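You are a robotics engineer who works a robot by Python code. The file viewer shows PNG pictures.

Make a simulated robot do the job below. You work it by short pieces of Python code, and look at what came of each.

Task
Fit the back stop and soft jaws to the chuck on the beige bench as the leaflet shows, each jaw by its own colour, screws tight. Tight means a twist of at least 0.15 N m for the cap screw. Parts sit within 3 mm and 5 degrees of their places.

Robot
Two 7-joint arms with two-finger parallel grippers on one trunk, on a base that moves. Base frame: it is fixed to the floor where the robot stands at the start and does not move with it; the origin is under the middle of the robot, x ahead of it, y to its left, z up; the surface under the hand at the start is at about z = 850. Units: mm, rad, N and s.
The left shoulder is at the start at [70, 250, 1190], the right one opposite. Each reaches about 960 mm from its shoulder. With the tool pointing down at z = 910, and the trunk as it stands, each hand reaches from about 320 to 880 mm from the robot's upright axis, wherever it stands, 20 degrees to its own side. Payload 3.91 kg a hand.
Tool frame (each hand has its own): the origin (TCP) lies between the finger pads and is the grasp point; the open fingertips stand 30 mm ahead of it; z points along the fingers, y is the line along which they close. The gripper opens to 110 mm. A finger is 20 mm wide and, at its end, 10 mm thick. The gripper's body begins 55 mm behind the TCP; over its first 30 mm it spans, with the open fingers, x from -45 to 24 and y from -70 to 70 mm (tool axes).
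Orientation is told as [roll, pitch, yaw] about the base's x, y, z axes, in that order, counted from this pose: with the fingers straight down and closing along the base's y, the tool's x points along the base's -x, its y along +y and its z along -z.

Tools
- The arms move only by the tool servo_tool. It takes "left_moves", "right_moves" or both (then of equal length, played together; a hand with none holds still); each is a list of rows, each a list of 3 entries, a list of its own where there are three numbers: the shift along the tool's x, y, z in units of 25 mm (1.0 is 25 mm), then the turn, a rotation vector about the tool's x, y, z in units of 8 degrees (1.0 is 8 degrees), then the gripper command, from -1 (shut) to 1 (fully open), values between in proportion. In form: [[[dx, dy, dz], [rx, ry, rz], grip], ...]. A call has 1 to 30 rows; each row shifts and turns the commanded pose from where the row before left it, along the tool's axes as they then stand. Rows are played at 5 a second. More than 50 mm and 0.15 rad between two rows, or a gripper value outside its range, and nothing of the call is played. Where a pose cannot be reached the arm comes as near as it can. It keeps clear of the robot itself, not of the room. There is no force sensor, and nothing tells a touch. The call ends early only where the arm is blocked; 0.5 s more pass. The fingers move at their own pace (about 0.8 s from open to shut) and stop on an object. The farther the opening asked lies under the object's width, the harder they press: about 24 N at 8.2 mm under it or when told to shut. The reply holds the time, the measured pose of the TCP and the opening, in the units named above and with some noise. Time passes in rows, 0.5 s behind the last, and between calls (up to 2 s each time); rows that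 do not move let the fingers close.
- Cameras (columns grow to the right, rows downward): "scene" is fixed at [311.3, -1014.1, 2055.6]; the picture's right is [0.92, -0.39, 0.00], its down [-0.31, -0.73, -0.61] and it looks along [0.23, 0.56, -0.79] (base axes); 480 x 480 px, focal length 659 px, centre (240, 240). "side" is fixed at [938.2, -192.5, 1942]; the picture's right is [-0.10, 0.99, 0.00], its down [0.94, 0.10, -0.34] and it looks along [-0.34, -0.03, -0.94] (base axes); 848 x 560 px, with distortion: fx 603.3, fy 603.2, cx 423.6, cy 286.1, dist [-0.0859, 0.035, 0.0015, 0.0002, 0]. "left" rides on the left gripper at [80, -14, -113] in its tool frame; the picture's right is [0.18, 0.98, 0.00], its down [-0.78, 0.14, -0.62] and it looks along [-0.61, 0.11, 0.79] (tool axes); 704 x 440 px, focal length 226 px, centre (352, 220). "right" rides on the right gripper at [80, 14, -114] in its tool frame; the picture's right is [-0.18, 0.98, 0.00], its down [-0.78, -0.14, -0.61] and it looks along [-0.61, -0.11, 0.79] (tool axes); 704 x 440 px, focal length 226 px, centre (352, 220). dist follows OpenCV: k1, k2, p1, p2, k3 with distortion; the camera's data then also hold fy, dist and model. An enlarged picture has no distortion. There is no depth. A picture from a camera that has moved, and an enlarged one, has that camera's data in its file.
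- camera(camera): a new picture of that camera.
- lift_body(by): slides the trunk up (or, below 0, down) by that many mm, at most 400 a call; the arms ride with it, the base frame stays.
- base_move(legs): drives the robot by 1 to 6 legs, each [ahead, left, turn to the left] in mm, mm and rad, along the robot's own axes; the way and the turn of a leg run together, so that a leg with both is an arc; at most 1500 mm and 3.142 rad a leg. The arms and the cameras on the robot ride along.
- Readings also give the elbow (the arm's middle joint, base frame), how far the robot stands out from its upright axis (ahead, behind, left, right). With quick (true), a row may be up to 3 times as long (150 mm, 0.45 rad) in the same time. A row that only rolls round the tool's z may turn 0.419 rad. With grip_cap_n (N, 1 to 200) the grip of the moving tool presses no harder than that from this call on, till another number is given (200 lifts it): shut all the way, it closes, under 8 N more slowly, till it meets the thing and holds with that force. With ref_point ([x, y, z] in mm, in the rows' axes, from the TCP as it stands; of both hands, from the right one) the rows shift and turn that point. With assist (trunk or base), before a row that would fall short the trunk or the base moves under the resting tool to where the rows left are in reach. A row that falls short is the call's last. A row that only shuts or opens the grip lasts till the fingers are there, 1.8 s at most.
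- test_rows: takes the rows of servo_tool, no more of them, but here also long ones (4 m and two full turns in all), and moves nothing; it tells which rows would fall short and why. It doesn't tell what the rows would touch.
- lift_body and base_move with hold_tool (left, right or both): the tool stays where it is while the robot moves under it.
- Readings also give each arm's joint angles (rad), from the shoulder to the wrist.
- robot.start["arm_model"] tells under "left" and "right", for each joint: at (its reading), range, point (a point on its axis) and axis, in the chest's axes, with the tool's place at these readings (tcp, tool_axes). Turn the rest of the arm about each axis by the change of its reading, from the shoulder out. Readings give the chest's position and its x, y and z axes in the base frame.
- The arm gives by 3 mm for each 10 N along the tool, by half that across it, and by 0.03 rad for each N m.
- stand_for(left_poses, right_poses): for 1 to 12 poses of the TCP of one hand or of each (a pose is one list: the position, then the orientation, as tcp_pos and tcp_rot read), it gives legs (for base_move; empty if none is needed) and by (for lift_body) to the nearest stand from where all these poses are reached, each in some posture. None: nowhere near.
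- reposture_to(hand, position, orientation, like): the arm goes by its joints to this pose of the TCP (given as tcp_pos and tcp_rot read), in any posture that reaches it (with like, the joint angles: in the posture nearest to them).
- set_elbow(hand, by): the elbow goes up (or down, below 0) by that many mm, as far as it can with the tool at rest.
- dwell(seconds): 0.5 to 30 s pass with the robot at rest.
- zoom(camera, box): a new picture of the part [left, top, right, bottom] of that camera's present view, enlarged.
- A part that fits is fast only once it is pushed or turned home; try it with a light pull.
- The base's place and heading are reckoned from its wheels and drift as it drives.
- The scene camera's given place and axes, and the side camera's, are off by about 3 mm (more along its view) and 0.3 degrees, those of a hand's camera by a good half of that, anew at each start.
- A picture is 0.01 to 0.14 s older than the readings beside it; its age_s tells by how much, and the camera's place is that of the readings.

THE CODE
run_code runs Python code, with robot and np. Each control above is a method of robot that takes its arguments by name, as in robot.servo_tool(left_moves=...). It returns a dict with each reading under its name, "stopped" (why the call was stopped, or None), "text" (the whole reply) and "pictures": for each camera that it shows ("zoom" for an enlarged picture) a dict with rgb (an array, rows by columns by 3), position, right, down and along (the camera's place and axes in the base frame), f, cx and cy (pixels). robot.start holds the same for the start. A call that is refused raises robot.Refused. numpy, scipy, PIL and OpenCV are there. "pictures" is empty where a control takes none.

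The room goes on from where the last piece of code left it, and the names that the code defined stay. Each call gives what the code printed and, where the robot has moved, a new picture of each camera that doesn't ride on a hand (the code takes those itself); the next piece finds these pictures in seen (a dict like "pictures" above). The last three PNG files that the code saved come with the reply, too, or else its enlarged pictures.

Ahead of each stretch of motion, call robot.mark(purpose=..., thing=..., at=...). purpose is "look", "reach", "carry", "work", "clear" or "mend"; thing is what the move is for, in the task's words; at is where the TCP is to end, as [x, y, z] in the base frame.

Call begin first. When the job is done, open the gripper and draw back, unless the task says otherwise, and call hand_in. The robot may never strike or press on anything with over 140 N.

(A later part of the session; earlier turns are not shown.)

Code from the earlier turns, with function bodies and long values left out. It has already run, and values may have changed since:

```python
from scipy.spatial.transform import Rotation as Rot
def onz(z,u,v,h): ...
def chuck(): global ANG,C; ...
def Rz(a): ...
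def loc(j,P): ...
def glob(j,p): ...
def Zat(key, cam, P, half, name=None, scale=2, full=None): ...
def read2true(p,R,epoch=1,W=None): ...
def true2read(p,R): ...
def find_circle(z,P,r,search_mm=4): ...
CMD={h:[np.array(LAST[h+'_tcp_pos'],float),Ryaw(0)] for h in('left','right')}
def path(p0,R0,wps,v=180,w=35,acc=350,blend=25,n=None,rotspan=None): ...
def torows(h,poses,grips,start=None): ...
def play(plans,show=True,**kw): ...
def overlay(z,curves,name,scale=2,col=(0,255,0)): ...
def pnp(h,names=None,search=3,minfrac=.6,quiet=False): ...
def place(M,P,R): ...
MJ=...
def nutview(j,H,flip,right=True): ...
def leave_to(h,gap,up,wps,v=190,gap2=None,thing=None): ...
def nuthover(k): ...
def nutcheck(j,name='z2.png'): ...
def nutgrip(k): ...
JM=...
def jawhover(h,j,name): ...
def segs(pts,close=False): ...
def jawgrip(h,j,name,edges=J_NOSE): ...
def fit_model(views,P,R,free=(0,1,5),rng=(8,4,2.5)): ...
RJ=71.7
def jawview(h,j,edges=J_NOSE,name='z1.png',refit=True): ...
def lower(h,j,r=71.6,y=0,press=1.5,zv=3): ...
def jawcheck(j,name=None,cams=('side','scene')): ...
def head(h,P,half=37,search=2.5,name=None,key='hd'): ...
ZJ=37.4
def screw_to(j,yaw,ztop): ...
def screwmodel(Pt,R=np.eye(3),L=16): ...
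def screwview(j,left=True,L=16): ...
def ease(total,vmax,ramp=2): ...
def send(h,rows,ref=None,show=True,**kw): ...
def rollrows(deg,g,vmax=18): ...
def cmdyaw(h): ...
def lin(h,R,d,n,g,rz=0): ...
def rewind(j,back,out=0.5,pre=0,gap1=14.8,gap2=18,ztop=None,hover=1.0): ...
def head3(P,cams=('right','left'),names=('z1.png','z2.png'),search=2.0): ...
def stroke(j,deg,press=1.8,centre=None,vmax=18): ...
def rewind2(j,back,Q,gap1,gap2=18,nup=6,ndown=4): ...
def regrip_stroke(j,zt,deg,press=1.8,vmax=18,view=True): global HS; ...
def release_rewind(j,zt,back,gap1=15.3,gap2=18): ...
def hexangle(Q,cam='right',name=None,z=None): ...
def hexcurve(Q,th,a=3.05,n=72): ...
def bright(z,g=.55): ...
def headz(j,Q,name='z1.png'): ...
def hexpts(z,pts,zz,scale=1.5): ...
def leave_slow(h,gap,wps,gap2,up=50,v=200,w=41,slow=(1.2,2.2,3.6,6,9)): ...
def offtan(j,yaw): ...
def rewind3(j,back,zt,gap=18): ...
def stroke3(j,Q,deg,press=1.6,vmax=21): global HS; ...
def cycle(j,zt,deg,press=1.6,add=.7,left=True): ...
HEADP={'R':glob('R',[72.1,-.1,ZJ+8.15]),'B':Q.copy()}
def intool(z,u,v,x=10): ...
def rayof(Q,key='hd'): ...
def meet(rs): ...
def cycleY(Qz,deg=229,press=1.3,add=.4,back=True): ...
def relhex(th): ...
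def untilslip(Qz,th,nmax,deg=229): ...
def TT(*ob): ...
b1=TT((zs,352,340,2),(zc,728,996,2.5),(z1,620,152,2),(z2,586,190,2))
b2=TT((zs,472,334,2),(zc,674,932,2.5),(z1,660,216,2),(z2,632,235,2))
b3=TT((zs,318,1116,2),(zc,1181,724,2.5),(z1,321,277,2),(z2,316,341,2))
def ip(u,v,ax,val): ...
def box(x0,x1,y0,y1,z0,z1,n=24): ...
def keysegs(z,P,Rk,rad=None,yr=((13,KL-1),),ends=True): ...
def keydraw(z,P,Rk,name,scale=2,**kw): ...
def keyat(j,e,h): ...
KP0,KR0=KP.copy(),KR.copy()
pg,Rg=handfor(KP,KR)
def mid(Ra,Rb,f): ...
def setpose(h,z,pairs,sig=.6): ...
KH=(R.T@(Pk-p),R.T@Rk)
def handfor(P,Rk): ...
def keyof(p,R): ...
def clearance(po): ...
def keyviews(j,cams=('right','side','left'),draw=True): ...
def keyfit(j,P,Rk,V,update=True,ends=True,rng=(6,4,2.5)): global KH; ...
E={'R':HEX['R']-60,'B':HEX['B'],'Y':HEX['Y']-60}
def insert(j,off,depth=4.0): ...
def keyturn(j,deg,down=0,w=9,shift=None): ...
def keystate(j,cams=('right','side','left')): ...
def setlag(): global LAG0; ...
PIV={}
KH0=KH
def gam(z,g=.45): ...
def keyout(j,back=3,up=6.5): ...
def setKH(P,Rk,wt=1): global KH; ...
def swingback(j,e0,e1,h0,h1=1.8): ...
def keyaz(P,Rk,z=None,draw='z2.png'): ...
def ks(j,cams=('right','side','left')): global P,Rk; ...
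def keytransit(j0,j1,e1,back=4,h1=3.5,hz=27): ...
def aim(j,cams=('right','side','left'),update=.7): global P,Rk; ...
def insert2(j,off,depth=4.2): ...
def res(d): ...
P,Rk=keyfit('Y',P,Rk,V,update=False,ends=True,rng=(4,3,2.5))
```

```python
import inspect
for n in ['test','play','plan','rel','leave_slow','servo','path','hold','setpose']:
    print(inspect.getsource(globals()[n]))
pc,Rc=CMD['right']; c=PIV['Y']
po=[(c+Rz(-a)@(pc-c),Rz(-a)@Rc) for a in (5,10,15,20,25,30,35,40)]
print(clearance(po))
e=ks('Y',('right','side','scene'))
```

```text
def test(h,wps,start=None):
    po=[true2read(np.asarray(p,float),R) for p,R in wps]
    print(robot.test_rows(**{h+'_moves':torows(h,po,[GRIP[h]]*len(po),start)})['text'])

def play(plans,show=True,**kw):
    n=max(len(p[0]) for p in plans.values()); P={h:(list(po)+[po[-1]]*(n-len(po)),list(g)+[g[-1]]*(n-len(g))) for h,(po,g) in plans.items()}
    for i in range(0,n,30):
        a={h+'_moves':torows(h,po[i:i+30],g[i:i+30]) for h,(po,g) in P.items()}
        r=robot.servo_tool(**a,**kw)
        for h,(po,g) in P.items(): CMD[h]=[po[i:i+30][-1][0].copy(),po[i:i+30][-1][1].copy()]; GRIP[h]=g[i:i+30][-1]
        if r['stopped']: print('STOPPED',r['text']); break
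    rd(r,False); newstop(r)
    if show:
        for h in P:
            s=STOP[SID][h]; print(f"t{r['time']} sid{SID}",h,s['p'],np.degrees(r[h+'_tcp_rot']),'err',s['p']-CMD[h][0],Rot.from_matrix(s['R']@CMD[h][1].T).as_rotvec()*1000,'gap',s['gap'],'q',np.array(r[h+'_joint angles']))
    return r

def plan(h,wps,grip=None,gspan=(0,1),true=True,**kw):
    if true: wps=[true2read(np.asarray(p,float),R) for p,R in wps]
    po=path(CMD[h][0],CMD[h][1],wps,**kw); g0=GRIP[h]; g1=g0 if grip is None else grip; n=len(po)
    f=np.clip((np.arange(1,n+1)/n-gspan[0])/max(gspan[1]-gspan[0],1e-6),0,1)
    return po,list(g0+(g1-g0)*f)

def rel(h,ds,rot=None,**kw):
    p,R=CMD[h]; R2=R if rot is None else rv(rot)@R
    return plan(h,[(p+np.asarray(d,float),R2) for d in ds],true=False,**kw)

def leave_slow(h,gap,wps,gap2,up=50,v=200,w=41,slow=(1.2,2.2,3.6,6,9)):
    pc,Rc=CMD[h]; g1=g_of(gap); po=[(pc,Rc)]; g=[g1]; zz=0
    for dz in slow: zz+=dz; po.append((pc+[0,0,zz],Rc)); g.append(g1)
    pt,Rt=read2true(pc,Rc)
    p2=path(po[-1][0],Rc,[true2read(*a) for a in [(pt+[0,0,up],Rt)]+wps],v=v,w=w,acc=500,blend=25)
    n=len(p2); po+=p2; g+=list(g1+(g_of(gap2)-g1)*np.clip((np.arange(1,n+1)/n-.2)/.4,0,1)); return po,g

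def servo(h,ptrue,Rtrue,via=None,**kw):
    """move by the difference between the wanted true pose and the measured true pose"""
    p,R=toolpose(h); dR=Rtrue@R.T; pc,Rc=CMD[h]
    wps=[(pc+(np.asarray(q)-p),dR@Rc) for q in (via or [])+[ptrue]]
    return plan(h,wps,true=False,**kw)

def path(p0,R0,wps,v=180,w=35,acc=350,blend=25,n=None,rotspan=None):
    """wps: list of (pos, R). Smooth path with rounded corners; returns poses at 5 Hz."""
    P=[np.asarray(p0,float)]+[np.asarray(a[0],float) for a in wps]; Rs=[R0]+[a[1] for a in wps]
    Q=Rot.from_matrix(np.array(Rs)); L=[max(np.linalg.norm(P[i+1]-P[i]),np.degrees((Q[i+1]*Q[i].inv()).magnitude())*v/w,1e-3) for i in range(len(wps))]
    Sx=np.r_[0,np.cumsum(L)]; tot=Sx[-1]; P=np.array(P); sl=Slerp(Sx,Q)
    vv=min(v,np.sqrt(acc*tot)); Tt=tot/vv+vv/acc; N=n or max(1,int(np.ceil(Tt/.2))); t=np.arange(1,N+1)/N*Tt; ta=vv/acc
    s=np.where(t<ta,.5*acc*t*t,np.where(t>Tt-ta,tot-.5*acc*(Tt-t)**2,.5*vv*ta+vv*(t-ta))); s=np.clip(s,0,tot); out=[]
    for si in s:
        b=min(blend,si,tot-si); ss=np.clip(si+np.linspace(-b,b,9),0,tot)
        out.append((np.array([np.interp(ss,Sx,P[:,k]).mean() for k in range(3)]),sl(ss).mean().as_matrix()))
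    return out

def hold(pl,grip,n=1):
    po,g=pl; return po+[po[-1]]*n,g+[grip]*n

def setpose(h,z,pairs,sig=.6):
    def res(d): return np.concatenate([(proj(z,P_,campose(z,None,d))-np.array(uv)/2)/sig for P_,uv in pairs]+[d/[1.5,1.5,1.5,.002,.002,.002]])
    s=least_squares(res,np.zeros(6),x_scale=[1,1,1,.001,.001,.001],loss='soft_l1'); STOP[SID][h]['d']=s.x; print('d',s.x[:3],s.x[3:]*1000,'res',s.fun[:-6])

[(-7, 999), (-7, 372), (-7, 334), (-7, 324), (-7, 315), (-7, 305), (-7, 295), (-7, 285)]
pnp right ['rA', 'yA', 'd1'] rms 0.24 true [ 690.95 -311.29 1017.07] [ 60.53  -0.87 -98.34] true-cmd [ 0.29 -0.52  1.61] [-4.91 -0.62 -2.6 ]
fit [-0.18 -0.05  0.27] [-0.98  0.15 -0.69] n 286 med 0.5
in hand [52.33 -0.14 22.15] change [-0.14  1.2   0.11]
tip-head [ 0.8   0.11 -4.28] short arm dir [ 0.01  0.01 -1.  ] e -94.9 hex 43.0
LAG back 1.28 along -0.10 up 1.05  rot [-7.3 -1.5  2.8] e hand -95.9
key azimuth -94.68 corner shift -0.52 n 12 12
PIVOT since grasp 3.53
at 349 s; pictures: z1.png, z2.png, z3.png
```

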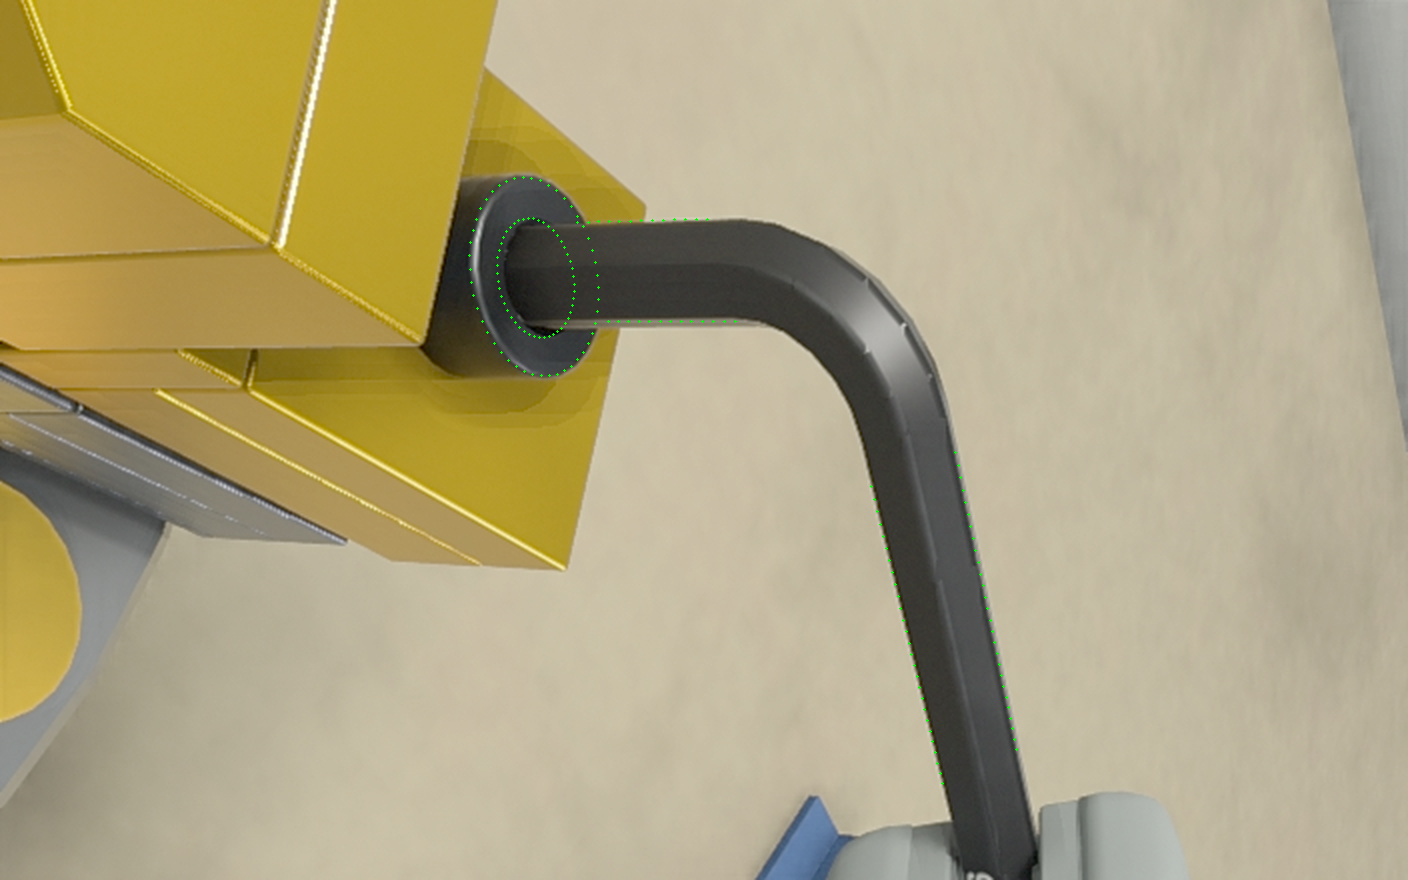

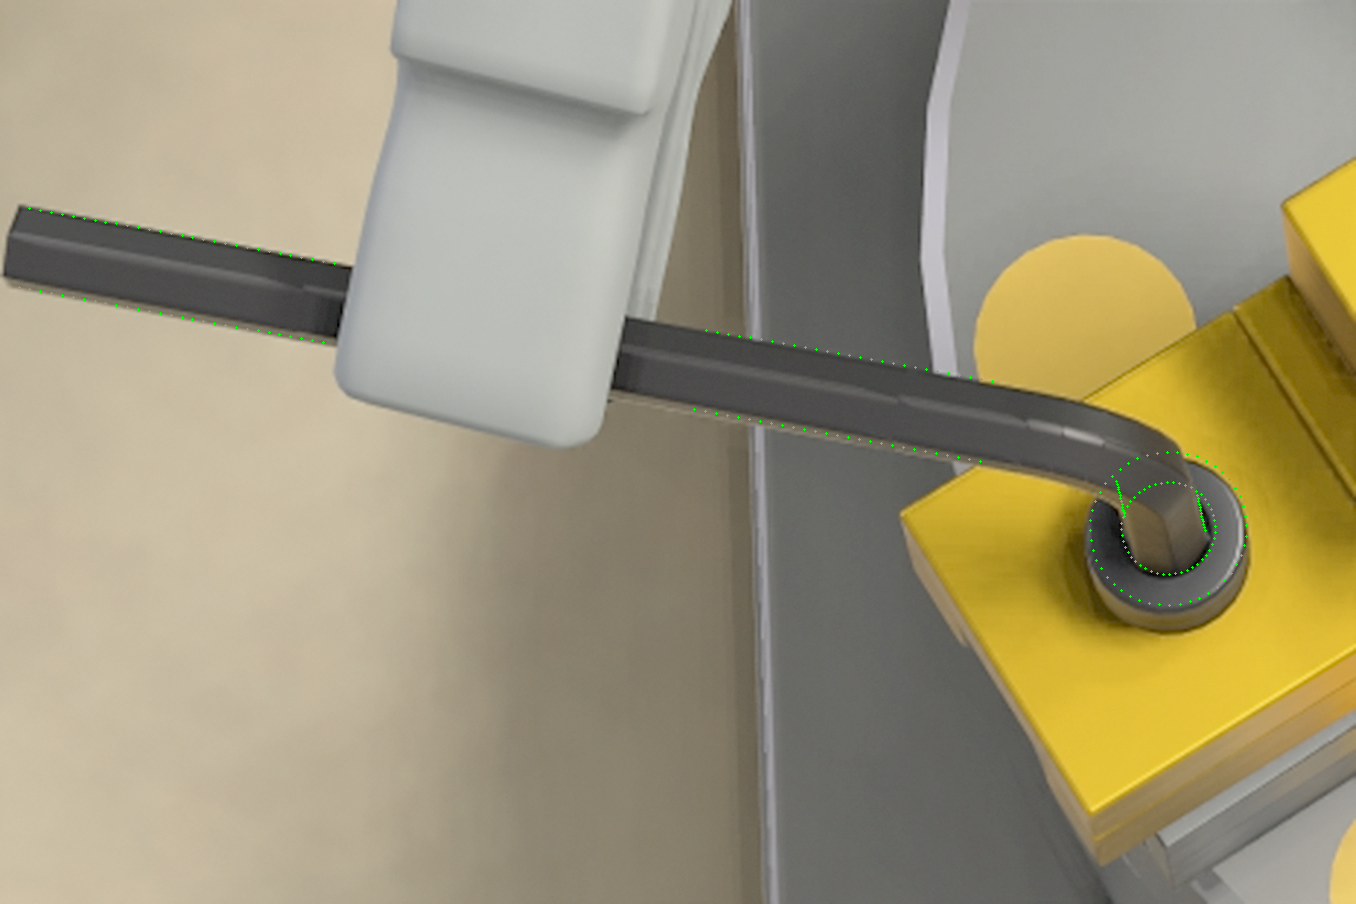

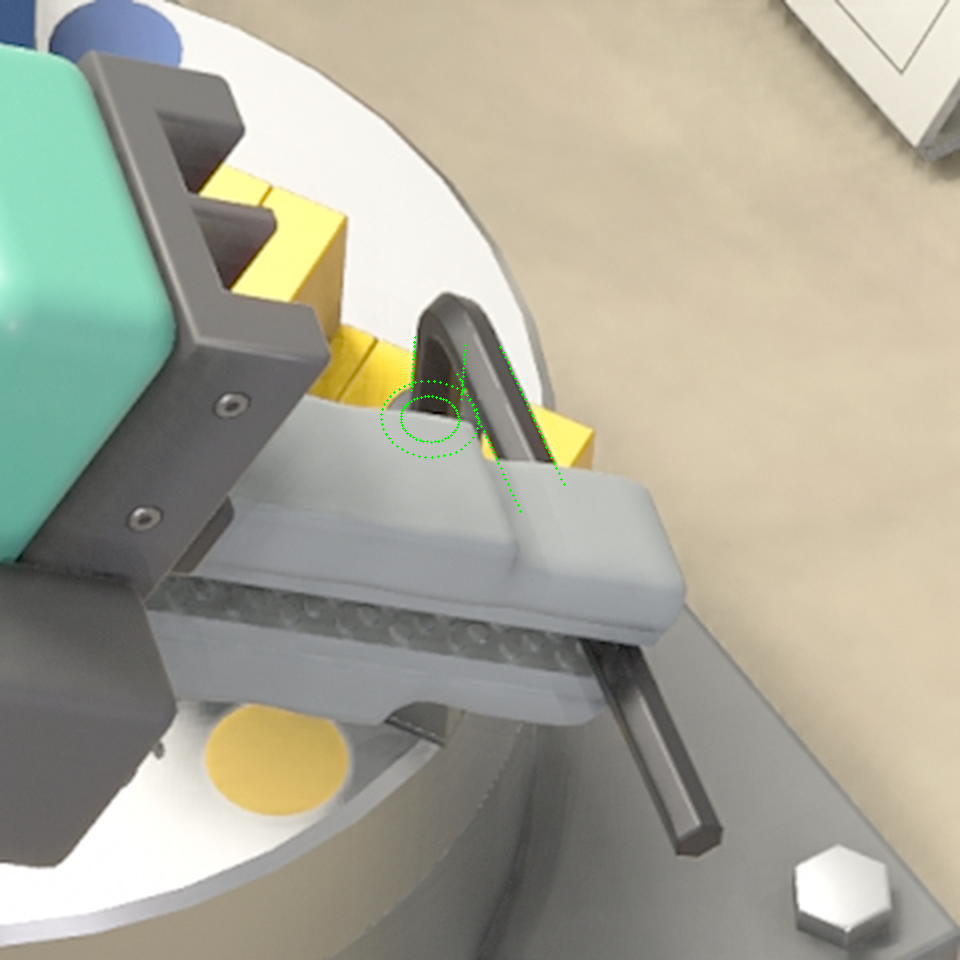

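```python
print(robot.test_rows(right_moves=torows('right',po,[-1]*len(po),None))['text'])
print(robot.start['arm_model']['right'])
```

```text
right hand would fall short: row 7, 8 (row 7: the arm would meet the robot's body; short by 5.0 mm and 0.087 rad; another posture of the arm reaches the last pose; with assist the robot looks for a place from which the rows are in reach)
{'at': [-0.2152, 2.17119, 0.32882, 1.9258, 2.14257, -1.43065, 0.48119], 'range': [[-1.15192, 2.96706], [-0.40143, 2.56563], [-2.56563, 2.56563], [0.03491, 2.51327], [-2.86234, 2.86234], [-2.00713, 2.00713], [-3.00197, 3.00197]], 'point': [[65.7, -172.6, 0.8], [65.7, -248.2, 0.9], [80.0, -347.1, 67.4], [132.8, -574.3, 223.6], [245.9, -534.3, 218.5], [467.0, -419.1, 184.6], [467.4, -419.3, 129.6]], 'axis': [[0.0, -1.0, 0.0015], [-0.9777, 0.0003, 0.21], [0.1186, -0.8243, 0.5536], [-0.1518, 0.5359, 0.8305], [0.8788, 0.4577, -0.1347], [0.4625, -0.8866, 0.0051], [0.0068, -0.0022, -1.0]], 'slides': [False, False, False, False, False, False, False], 'tcp': [468.3, -419.6, -5.4], 'tool_axes': [[-1.0, 0.0003, -0.0068], [0.0003, 1.0, -0.0022], [0.0068, -0.0022, -1.0]]}
at 349 s; pictures: scene, side
```

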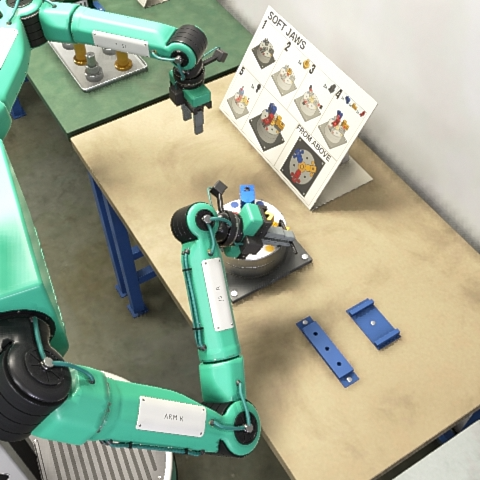

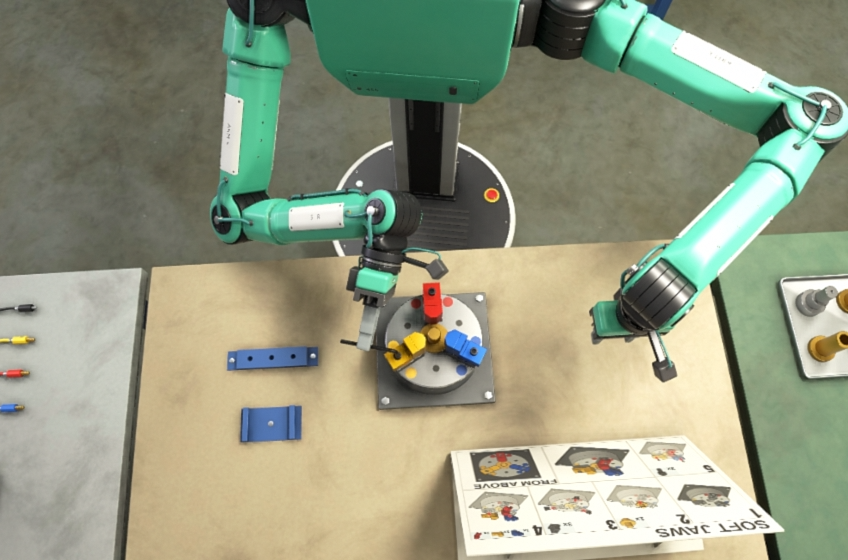

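```python
pts=np.vstack(box(-24,24,-54,54,-100,-55)+box(-10,10,-13,13,0,30)+box(-45,-24,-18,18,-100,-60)+box(65,100,0,30,-135,-100))
print([round((read2true(*a)[0]+pts@read2true(*a)[1].T)[:,2].min()) for a in po])
robot.mark(purpose='work',thing='cap screw of the yellow jaw, with the hex key',at=[672,-296,1016])
r=keyturn('Y',24,down=0,w=14)
e=ks('Y',('right','side'))
```

```text
[989, 989, 989, 989, 989, 989, 989, 989]
t351.1 sid105 right [ 674.4 -295.7 1018.6] [  60.73   -0.69 -122.44] err [ 0.76 -1.78  3.15] [-3.91 -3.2  -5.56] gap 5.4 q [ 0.59 -0.15 -0.85  1.87 -0.79 -2.01  2.49]
pnp right ['yA', 'yB', 'd1', 'd3'] rms 0.79 true [ 673.74 -296.58 1016.98] [  60.69   -0.75 -122.37] true-cmd [ 0.68 -1.25  1.52] [-4.32 -1.95 -3.11]
fit [ 0.08 -0.01  0.41] [-1.08 -0.04 -0.43] n 225 med 0.54
in hand [52.29 -0.43 22.17] change [ 0.04  1.15 -0.17]
tip-head [ 1.14 -0.46 -4.47] short arm dir [ 0.01  0.   -1.  ] e -118.8 hex 43.0
LAG back 1.83 along -0.16 up 0.96  rot [-6.7 -2.8  2.3] e hand -119.9
key azimuth -118.57 corner shift -0.57 n 13 3
PIVOT since grasp 3.68
at 351 s; pictures: scene, side, z1.png, z2.png
```

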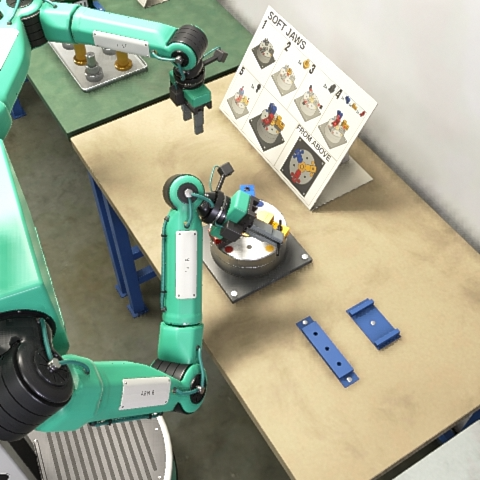

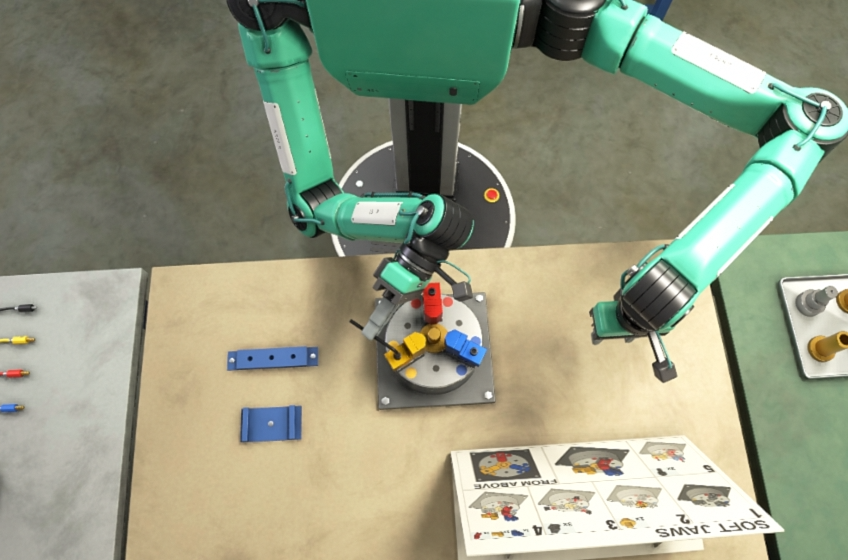

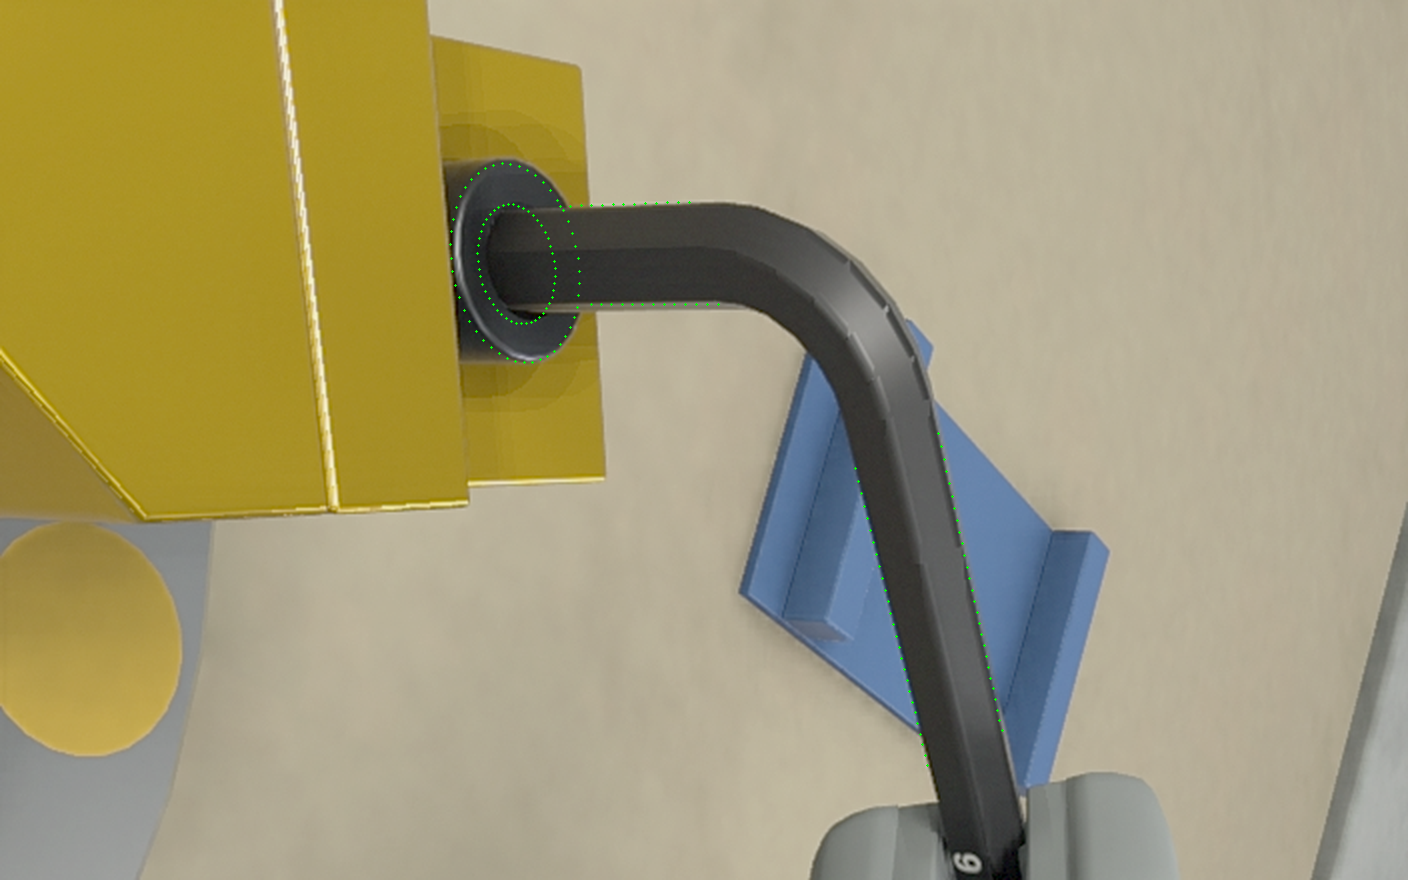

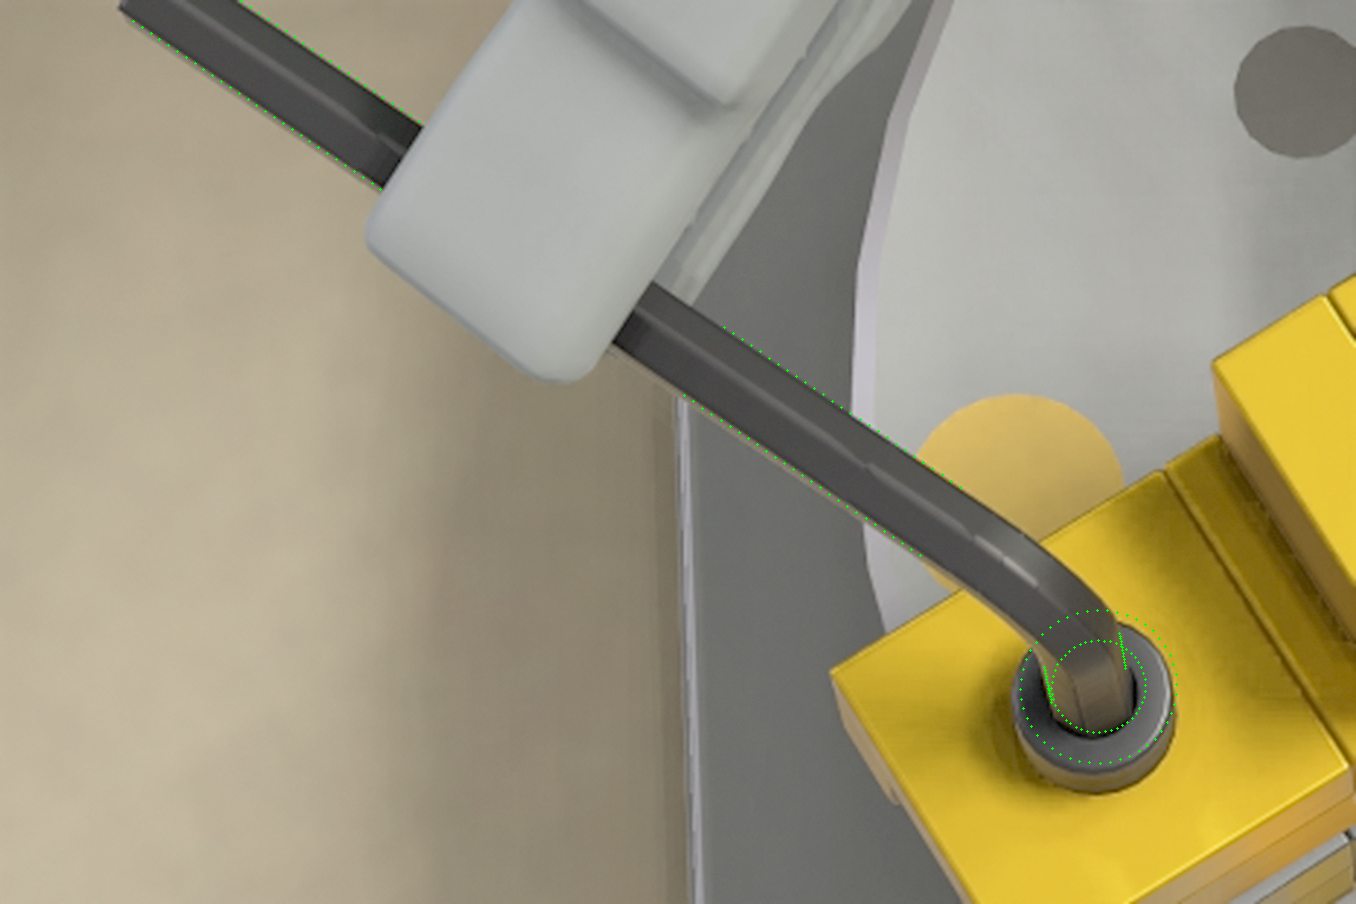

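```python
setKH(P,Rk,.8); print(KH, KH0)
def Ry_(d): return Rot.from_euler('y',d,degrees=True).as_matrix()
def hrot(e,phi): return Rz(e-90)@Ry_(phi)@KH[1].T
pv=PIV['Y'].copy()
po1,g1=keyout('Y',back=4,up=8); PIV['Y']=pv
po1=po1[:4]; pt,Rt=read2true(*po1[-1])
up=(pt+[0,0,26],mid(Rt,hrot(-105,84),1))
po1+=path(*po1[-1],[true2read(pt+[0,0,10],Rt),true2read(*up)],v=90,w=30,acc=250,blend=6)
pf,Rf=handfor(KP0+[0,0,11],KR0); print('final',pf,'grasp was',pg,np.degrees(Rot.from_matrix(Rf@Rg.T).as_rotvec()))
wps=[(np.array([705,-335,1062.]),hrot(-55,48)),(np.array([765,-410,1030.]),hrot(15,28)),(pf+[-4,4,45],hrot(84,5)),(pf,Rf)]
po2=path(*po1[-1],[true2read(*a) for a in wps],v=200,w=41,acc=500,blend=25)
print(len(po1),len(po2)); print(clearance(po1)); print(clearance(po2))
print(robot.test_rows(right_moves=torows('right',po1+po2[1::2],[-1]*(len(po1)+len(po2[1::2])),None))['text'])
print(max(np.linalg.norm(Rot.from_matrix(a[1]@b[1].T).as_rotvec()) for a,b in zip(po2[1:],po2[:-1])))
print(b1,b2,b3)
```

```text
(array([52.29, -0.38, 22.23]), array([[ 0.02, -1.  , -0.06],
       [-0.87,  0.01, -0.5 ],
       [ 0.5 ,  0.06, -0.86]])) (array([51.98,  0.08, 24.48]), array([[-0.01, -1.  , -0.  ],
       [-0.86,  0.01, -0.51],
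       [ 0.51, -0.  , -0.86]]))
final [ 808.99 -480.68  899.26] grasp was [ 808.87 -479.52  887.86] [3.26 0.57 1.27]
9 29
[(-7, 321), (-6, 324), (-4, 325), (0, 328), (4, 330), (12, 338), (17, 351), (22, 364), (10, 371)]
[(10, 384), (9, 999), (9, 999), (23, 999), (24, 999), (27, 999), (30, 999), (34, 999), (42, 999), (137, 999), (134, 999), (131, 999), (128, 999), (125, 999), (123, 999), (121, 999), (119, 999), (112, 999), (103, 999), (94, 999), (86, 999), (78, 999), (70, 999), (61, 999), (51, 999), (40, 999), (20, 999), (2, 999), (-4, 999)]
right hand would fall short: row 11, 12, 13, 14, 15, 16, 17, 18, 19, 20, 21 (row 11: the arm would meet the robot's body; short by 4.0 mm and 0.087 rad; another posture of the arm reaches the last pose; with assist the robot looks for a place from which the rows are in reach)
0.14311588084498975
[ 814.96 -535.75  862.89] [ 813.64 -526.34  863.18] [ 873.41 -526.33  862.78]
at 351 s; pictures: scene, side
```

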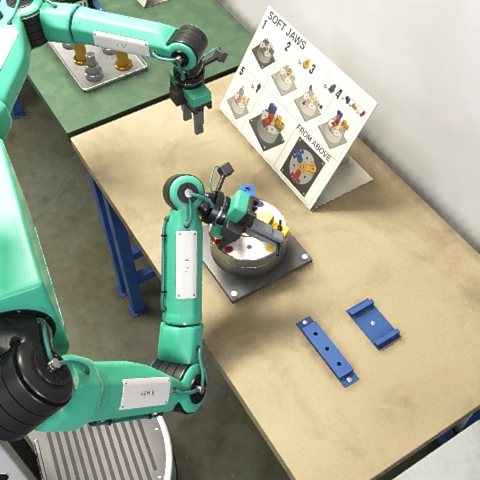

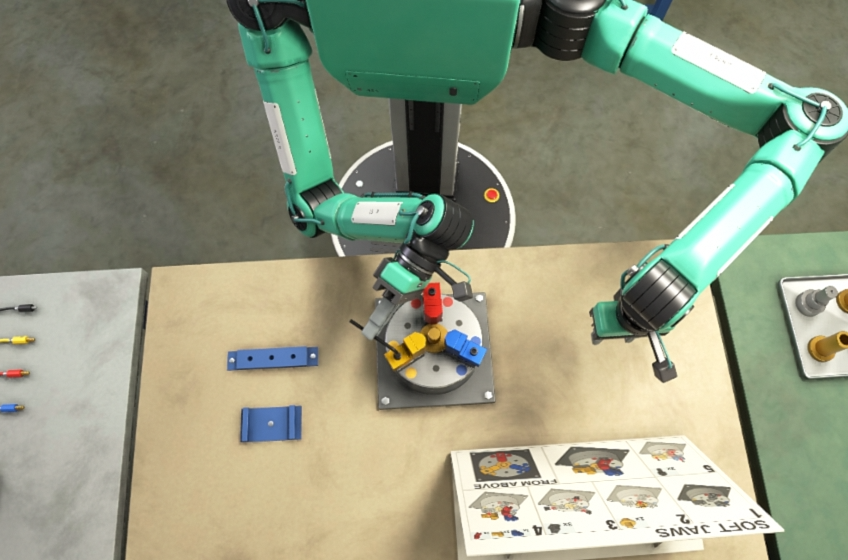

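```python
po1,g1=keyout('Y',back=4,up=8); PIV['Y']=pv
po1=po1[:4]; pt,Rt=read2true(*po1[-1])
def about(e,h,phi=90):
    p_,R_=handfor(*keyat('Y',e,h)); return p_,hrot(e,phi)
po1+=path(*po1[-1],[true2read(pt+[0,0,10],Rt),true2read(*about(-90,34))],v=110,w=36,acc=300,blend=6)
for wps in ([(np.array([745,-350,1062.]),hrot(-45,68)),(np.array([775,-410,1020.]),hrot(20,30)),(pf+[-4,4,45],hrot(84,5)),(pf,Rf)],
            [(np.array([750,-345,1058.]),hrot(-40,80)),(np.array([780,-410,1020.]),hrot(20,38)),(pf+[-4,4,45],hrot(84,5)),(pf,Rf)]):
    po2=path(*po1[-1],[true2read(*a) for a in wps],v=200,w=41,acc=500,blend=25)
    print(len(po1),len(po2)); print(clearance(po1)); print(clearance(po2))
    al=po1+po2[1::2]+[po2[-1]]
    print(robot.test_rows(right_moves=torows('right',al,[-1]*len(al),None))['text'])
```

```text
10 28
[(-7, 321), (-6, 324), (-4, 325), (0, 328), (5, 331), (14, 342), (20, 387), (26, 999), (32, 999), (33, 999)]
[(33, 999), (32, 999), (31, 999), (31, 999), (31, 999), (48, 999), (141, 999), (137, 999), (131, 999), (126, 999), (121, 999), (117, 999), (114, 999), (112, 999), (110, 999), (109, 999), (104, 999), (95, 999), (87, 999), (80, 999), (73, 999), (66, 999), (59, 999), (50, 999), (39, 999), (18, 999), (2, 999), (-4, 999)]
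every row is in reach
10 28
[(-7, 321), (-6, 324), (-4, 325), (0, 328), (5, 331), (14, 342), (20, 387), (26, 999), (32, 999), (33, 999)]
[(33, 999), (32, 999), (32, 999), (31, 999), (31, 999), (31, 999), (139, 999), (135, 999), (128, 999), (123, 999), (118, 999), (114, 999), (110, 999), (108, 999), (106, 999), (104, 999), (98, 999), (90, 999), (82, 999), (75, 999), (69, 999), (63, 999), (58, 999), (50, 999), (39, 999), (19, 999), (2, 999), (-4, 999)]
every row is in reach
at 351 s; pictures: scene, side
```

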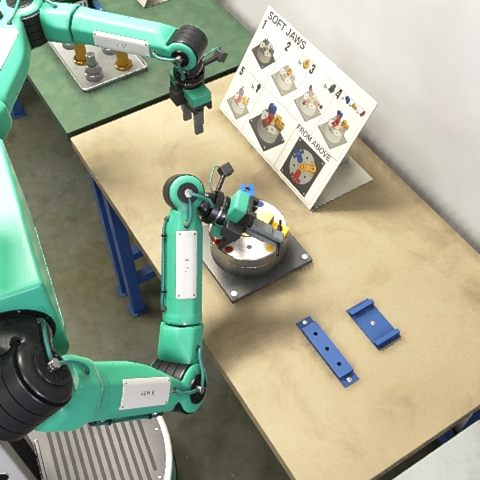

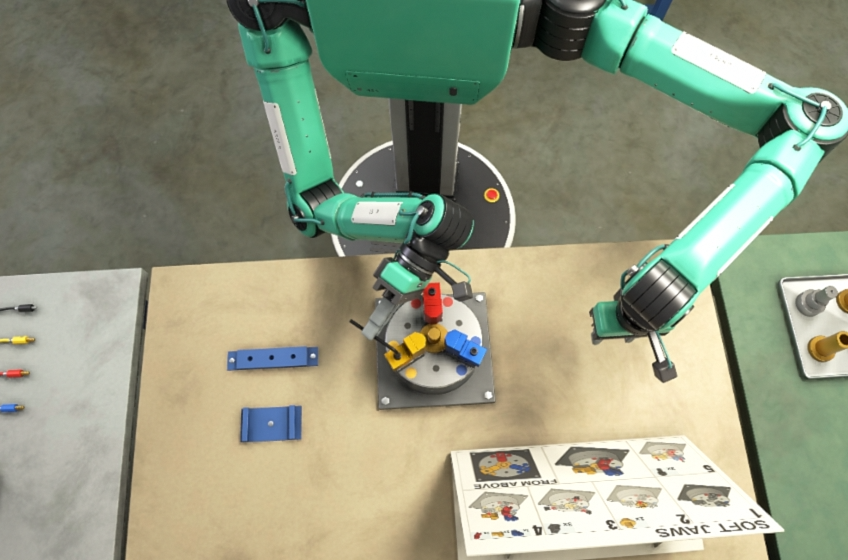

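```python
PIV.pop('Y',None)
robot.mark(purpose='carry',thing='hex key, back to its rest',at=[809,-481,888])
r=play({'right':(po1,[-1]*len(po1))})
z=Zat('chk','side',C+[0,0,35],50)
import PIL.Image as Im
Im.fromarray(z['rgb']).resize((1272,840)).save('z1.png')
z=Zat('hx','side',HEADP['Y'],7); Im.fromarray(bright(z)['rgb'] if isinstance(bright(z),dict) else bright(z)).save('z2.png')
```

```text
t353.3 sid106 right [ 694.1 -312.1 1059.6] [ 60.05  -1.38 -93.33] err [-1.58 -0.49  3.49] [-1.81  0.95 -1.79] gap 5.4 q [ 0.54 -0.11 -0.64  2.09 -0.44 -1.73  2.06]
at 353 s; pictures: scene, side, z1.png, z2.png
```

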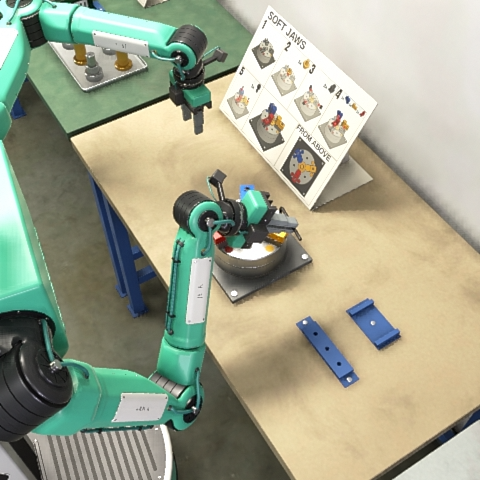

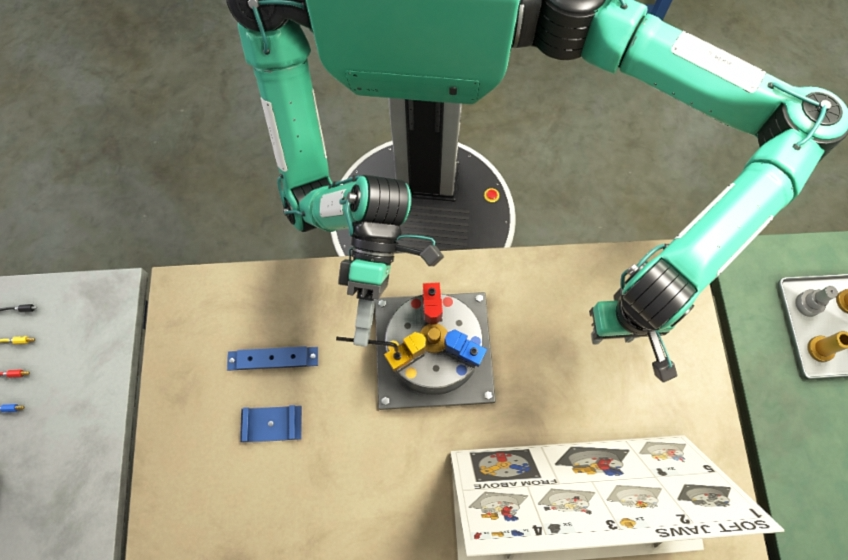

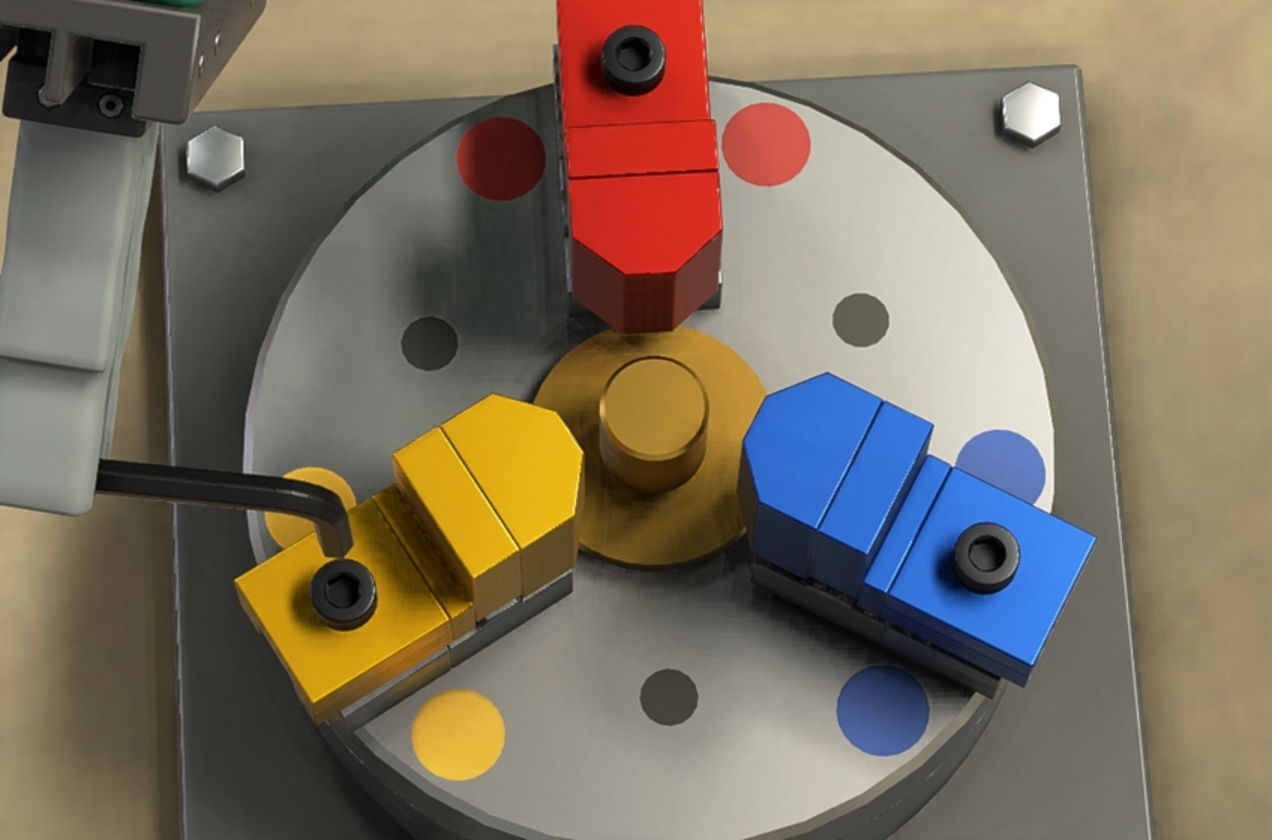

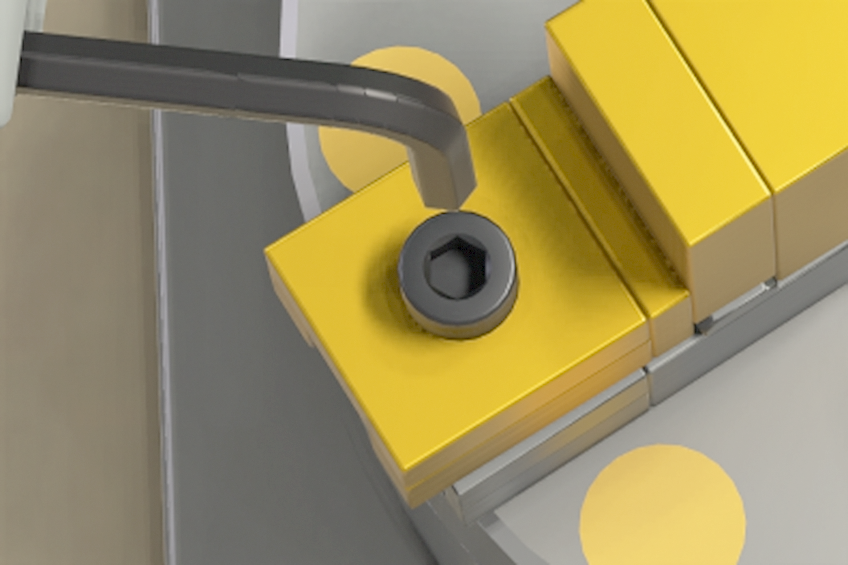

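```python
for i,j in enumerate('RBY'):
    z=Zat('hx','side',HEADP[j],7); print(j); hexangle(HEADP[j],'side',z=z)
    c,fr,dr,o=find_circle(z,HEADP[j],6.4,2); print('head',fr,dr,loc(j,onz(z,*c,HEADP[j][2])),'was',loc(j,HEADP[j]))
    Pj=glob(j,[RJ,0,ZJ]); zz=Zat('jc','side',Pj+Rz(ANG[j])@[-16,0,0],22)
    overlay(zz,place(JM,Pj,Rz(ANG[j]))+place(MJ[:1],C,Rz(ANG[j]))+screwmodel(HEADP[j])[:2],f'z{i+1}.png',1.6)
print(RJ,ZJ,ANG)
```

```text
R
hex 51.1 argmax 50 contrast 10.3 rel. to hand 24.5
head 0.625 -0.08115214120343076 [72.06  0.04 45.55] was [72.13 -0.06 45.55]
B
hex 47.9 argmax 48 contrast 8.1 rel. to hand 21.3
head 0.6875 -0.10742068473869266 [72.41 -0.1  45.6 ] was [72.24  0.13 45.6 ]
Y
hex 6.4 argmax 6 contrast 7.8 rel. to hand 39.8
head 0.5416666666666666 -0.0023525564761153277 [73.53 -0.13 45.57] was [72.75 -0.38 45.57]
71.7 37.4 {'R': np.float64(188.94938683774683), 'Y': np.float64(-51.05061316225317), 'B': np.float64(68.94938683774683)}
at 353 s; pictures: z1.png, z2.png, z3.png
```

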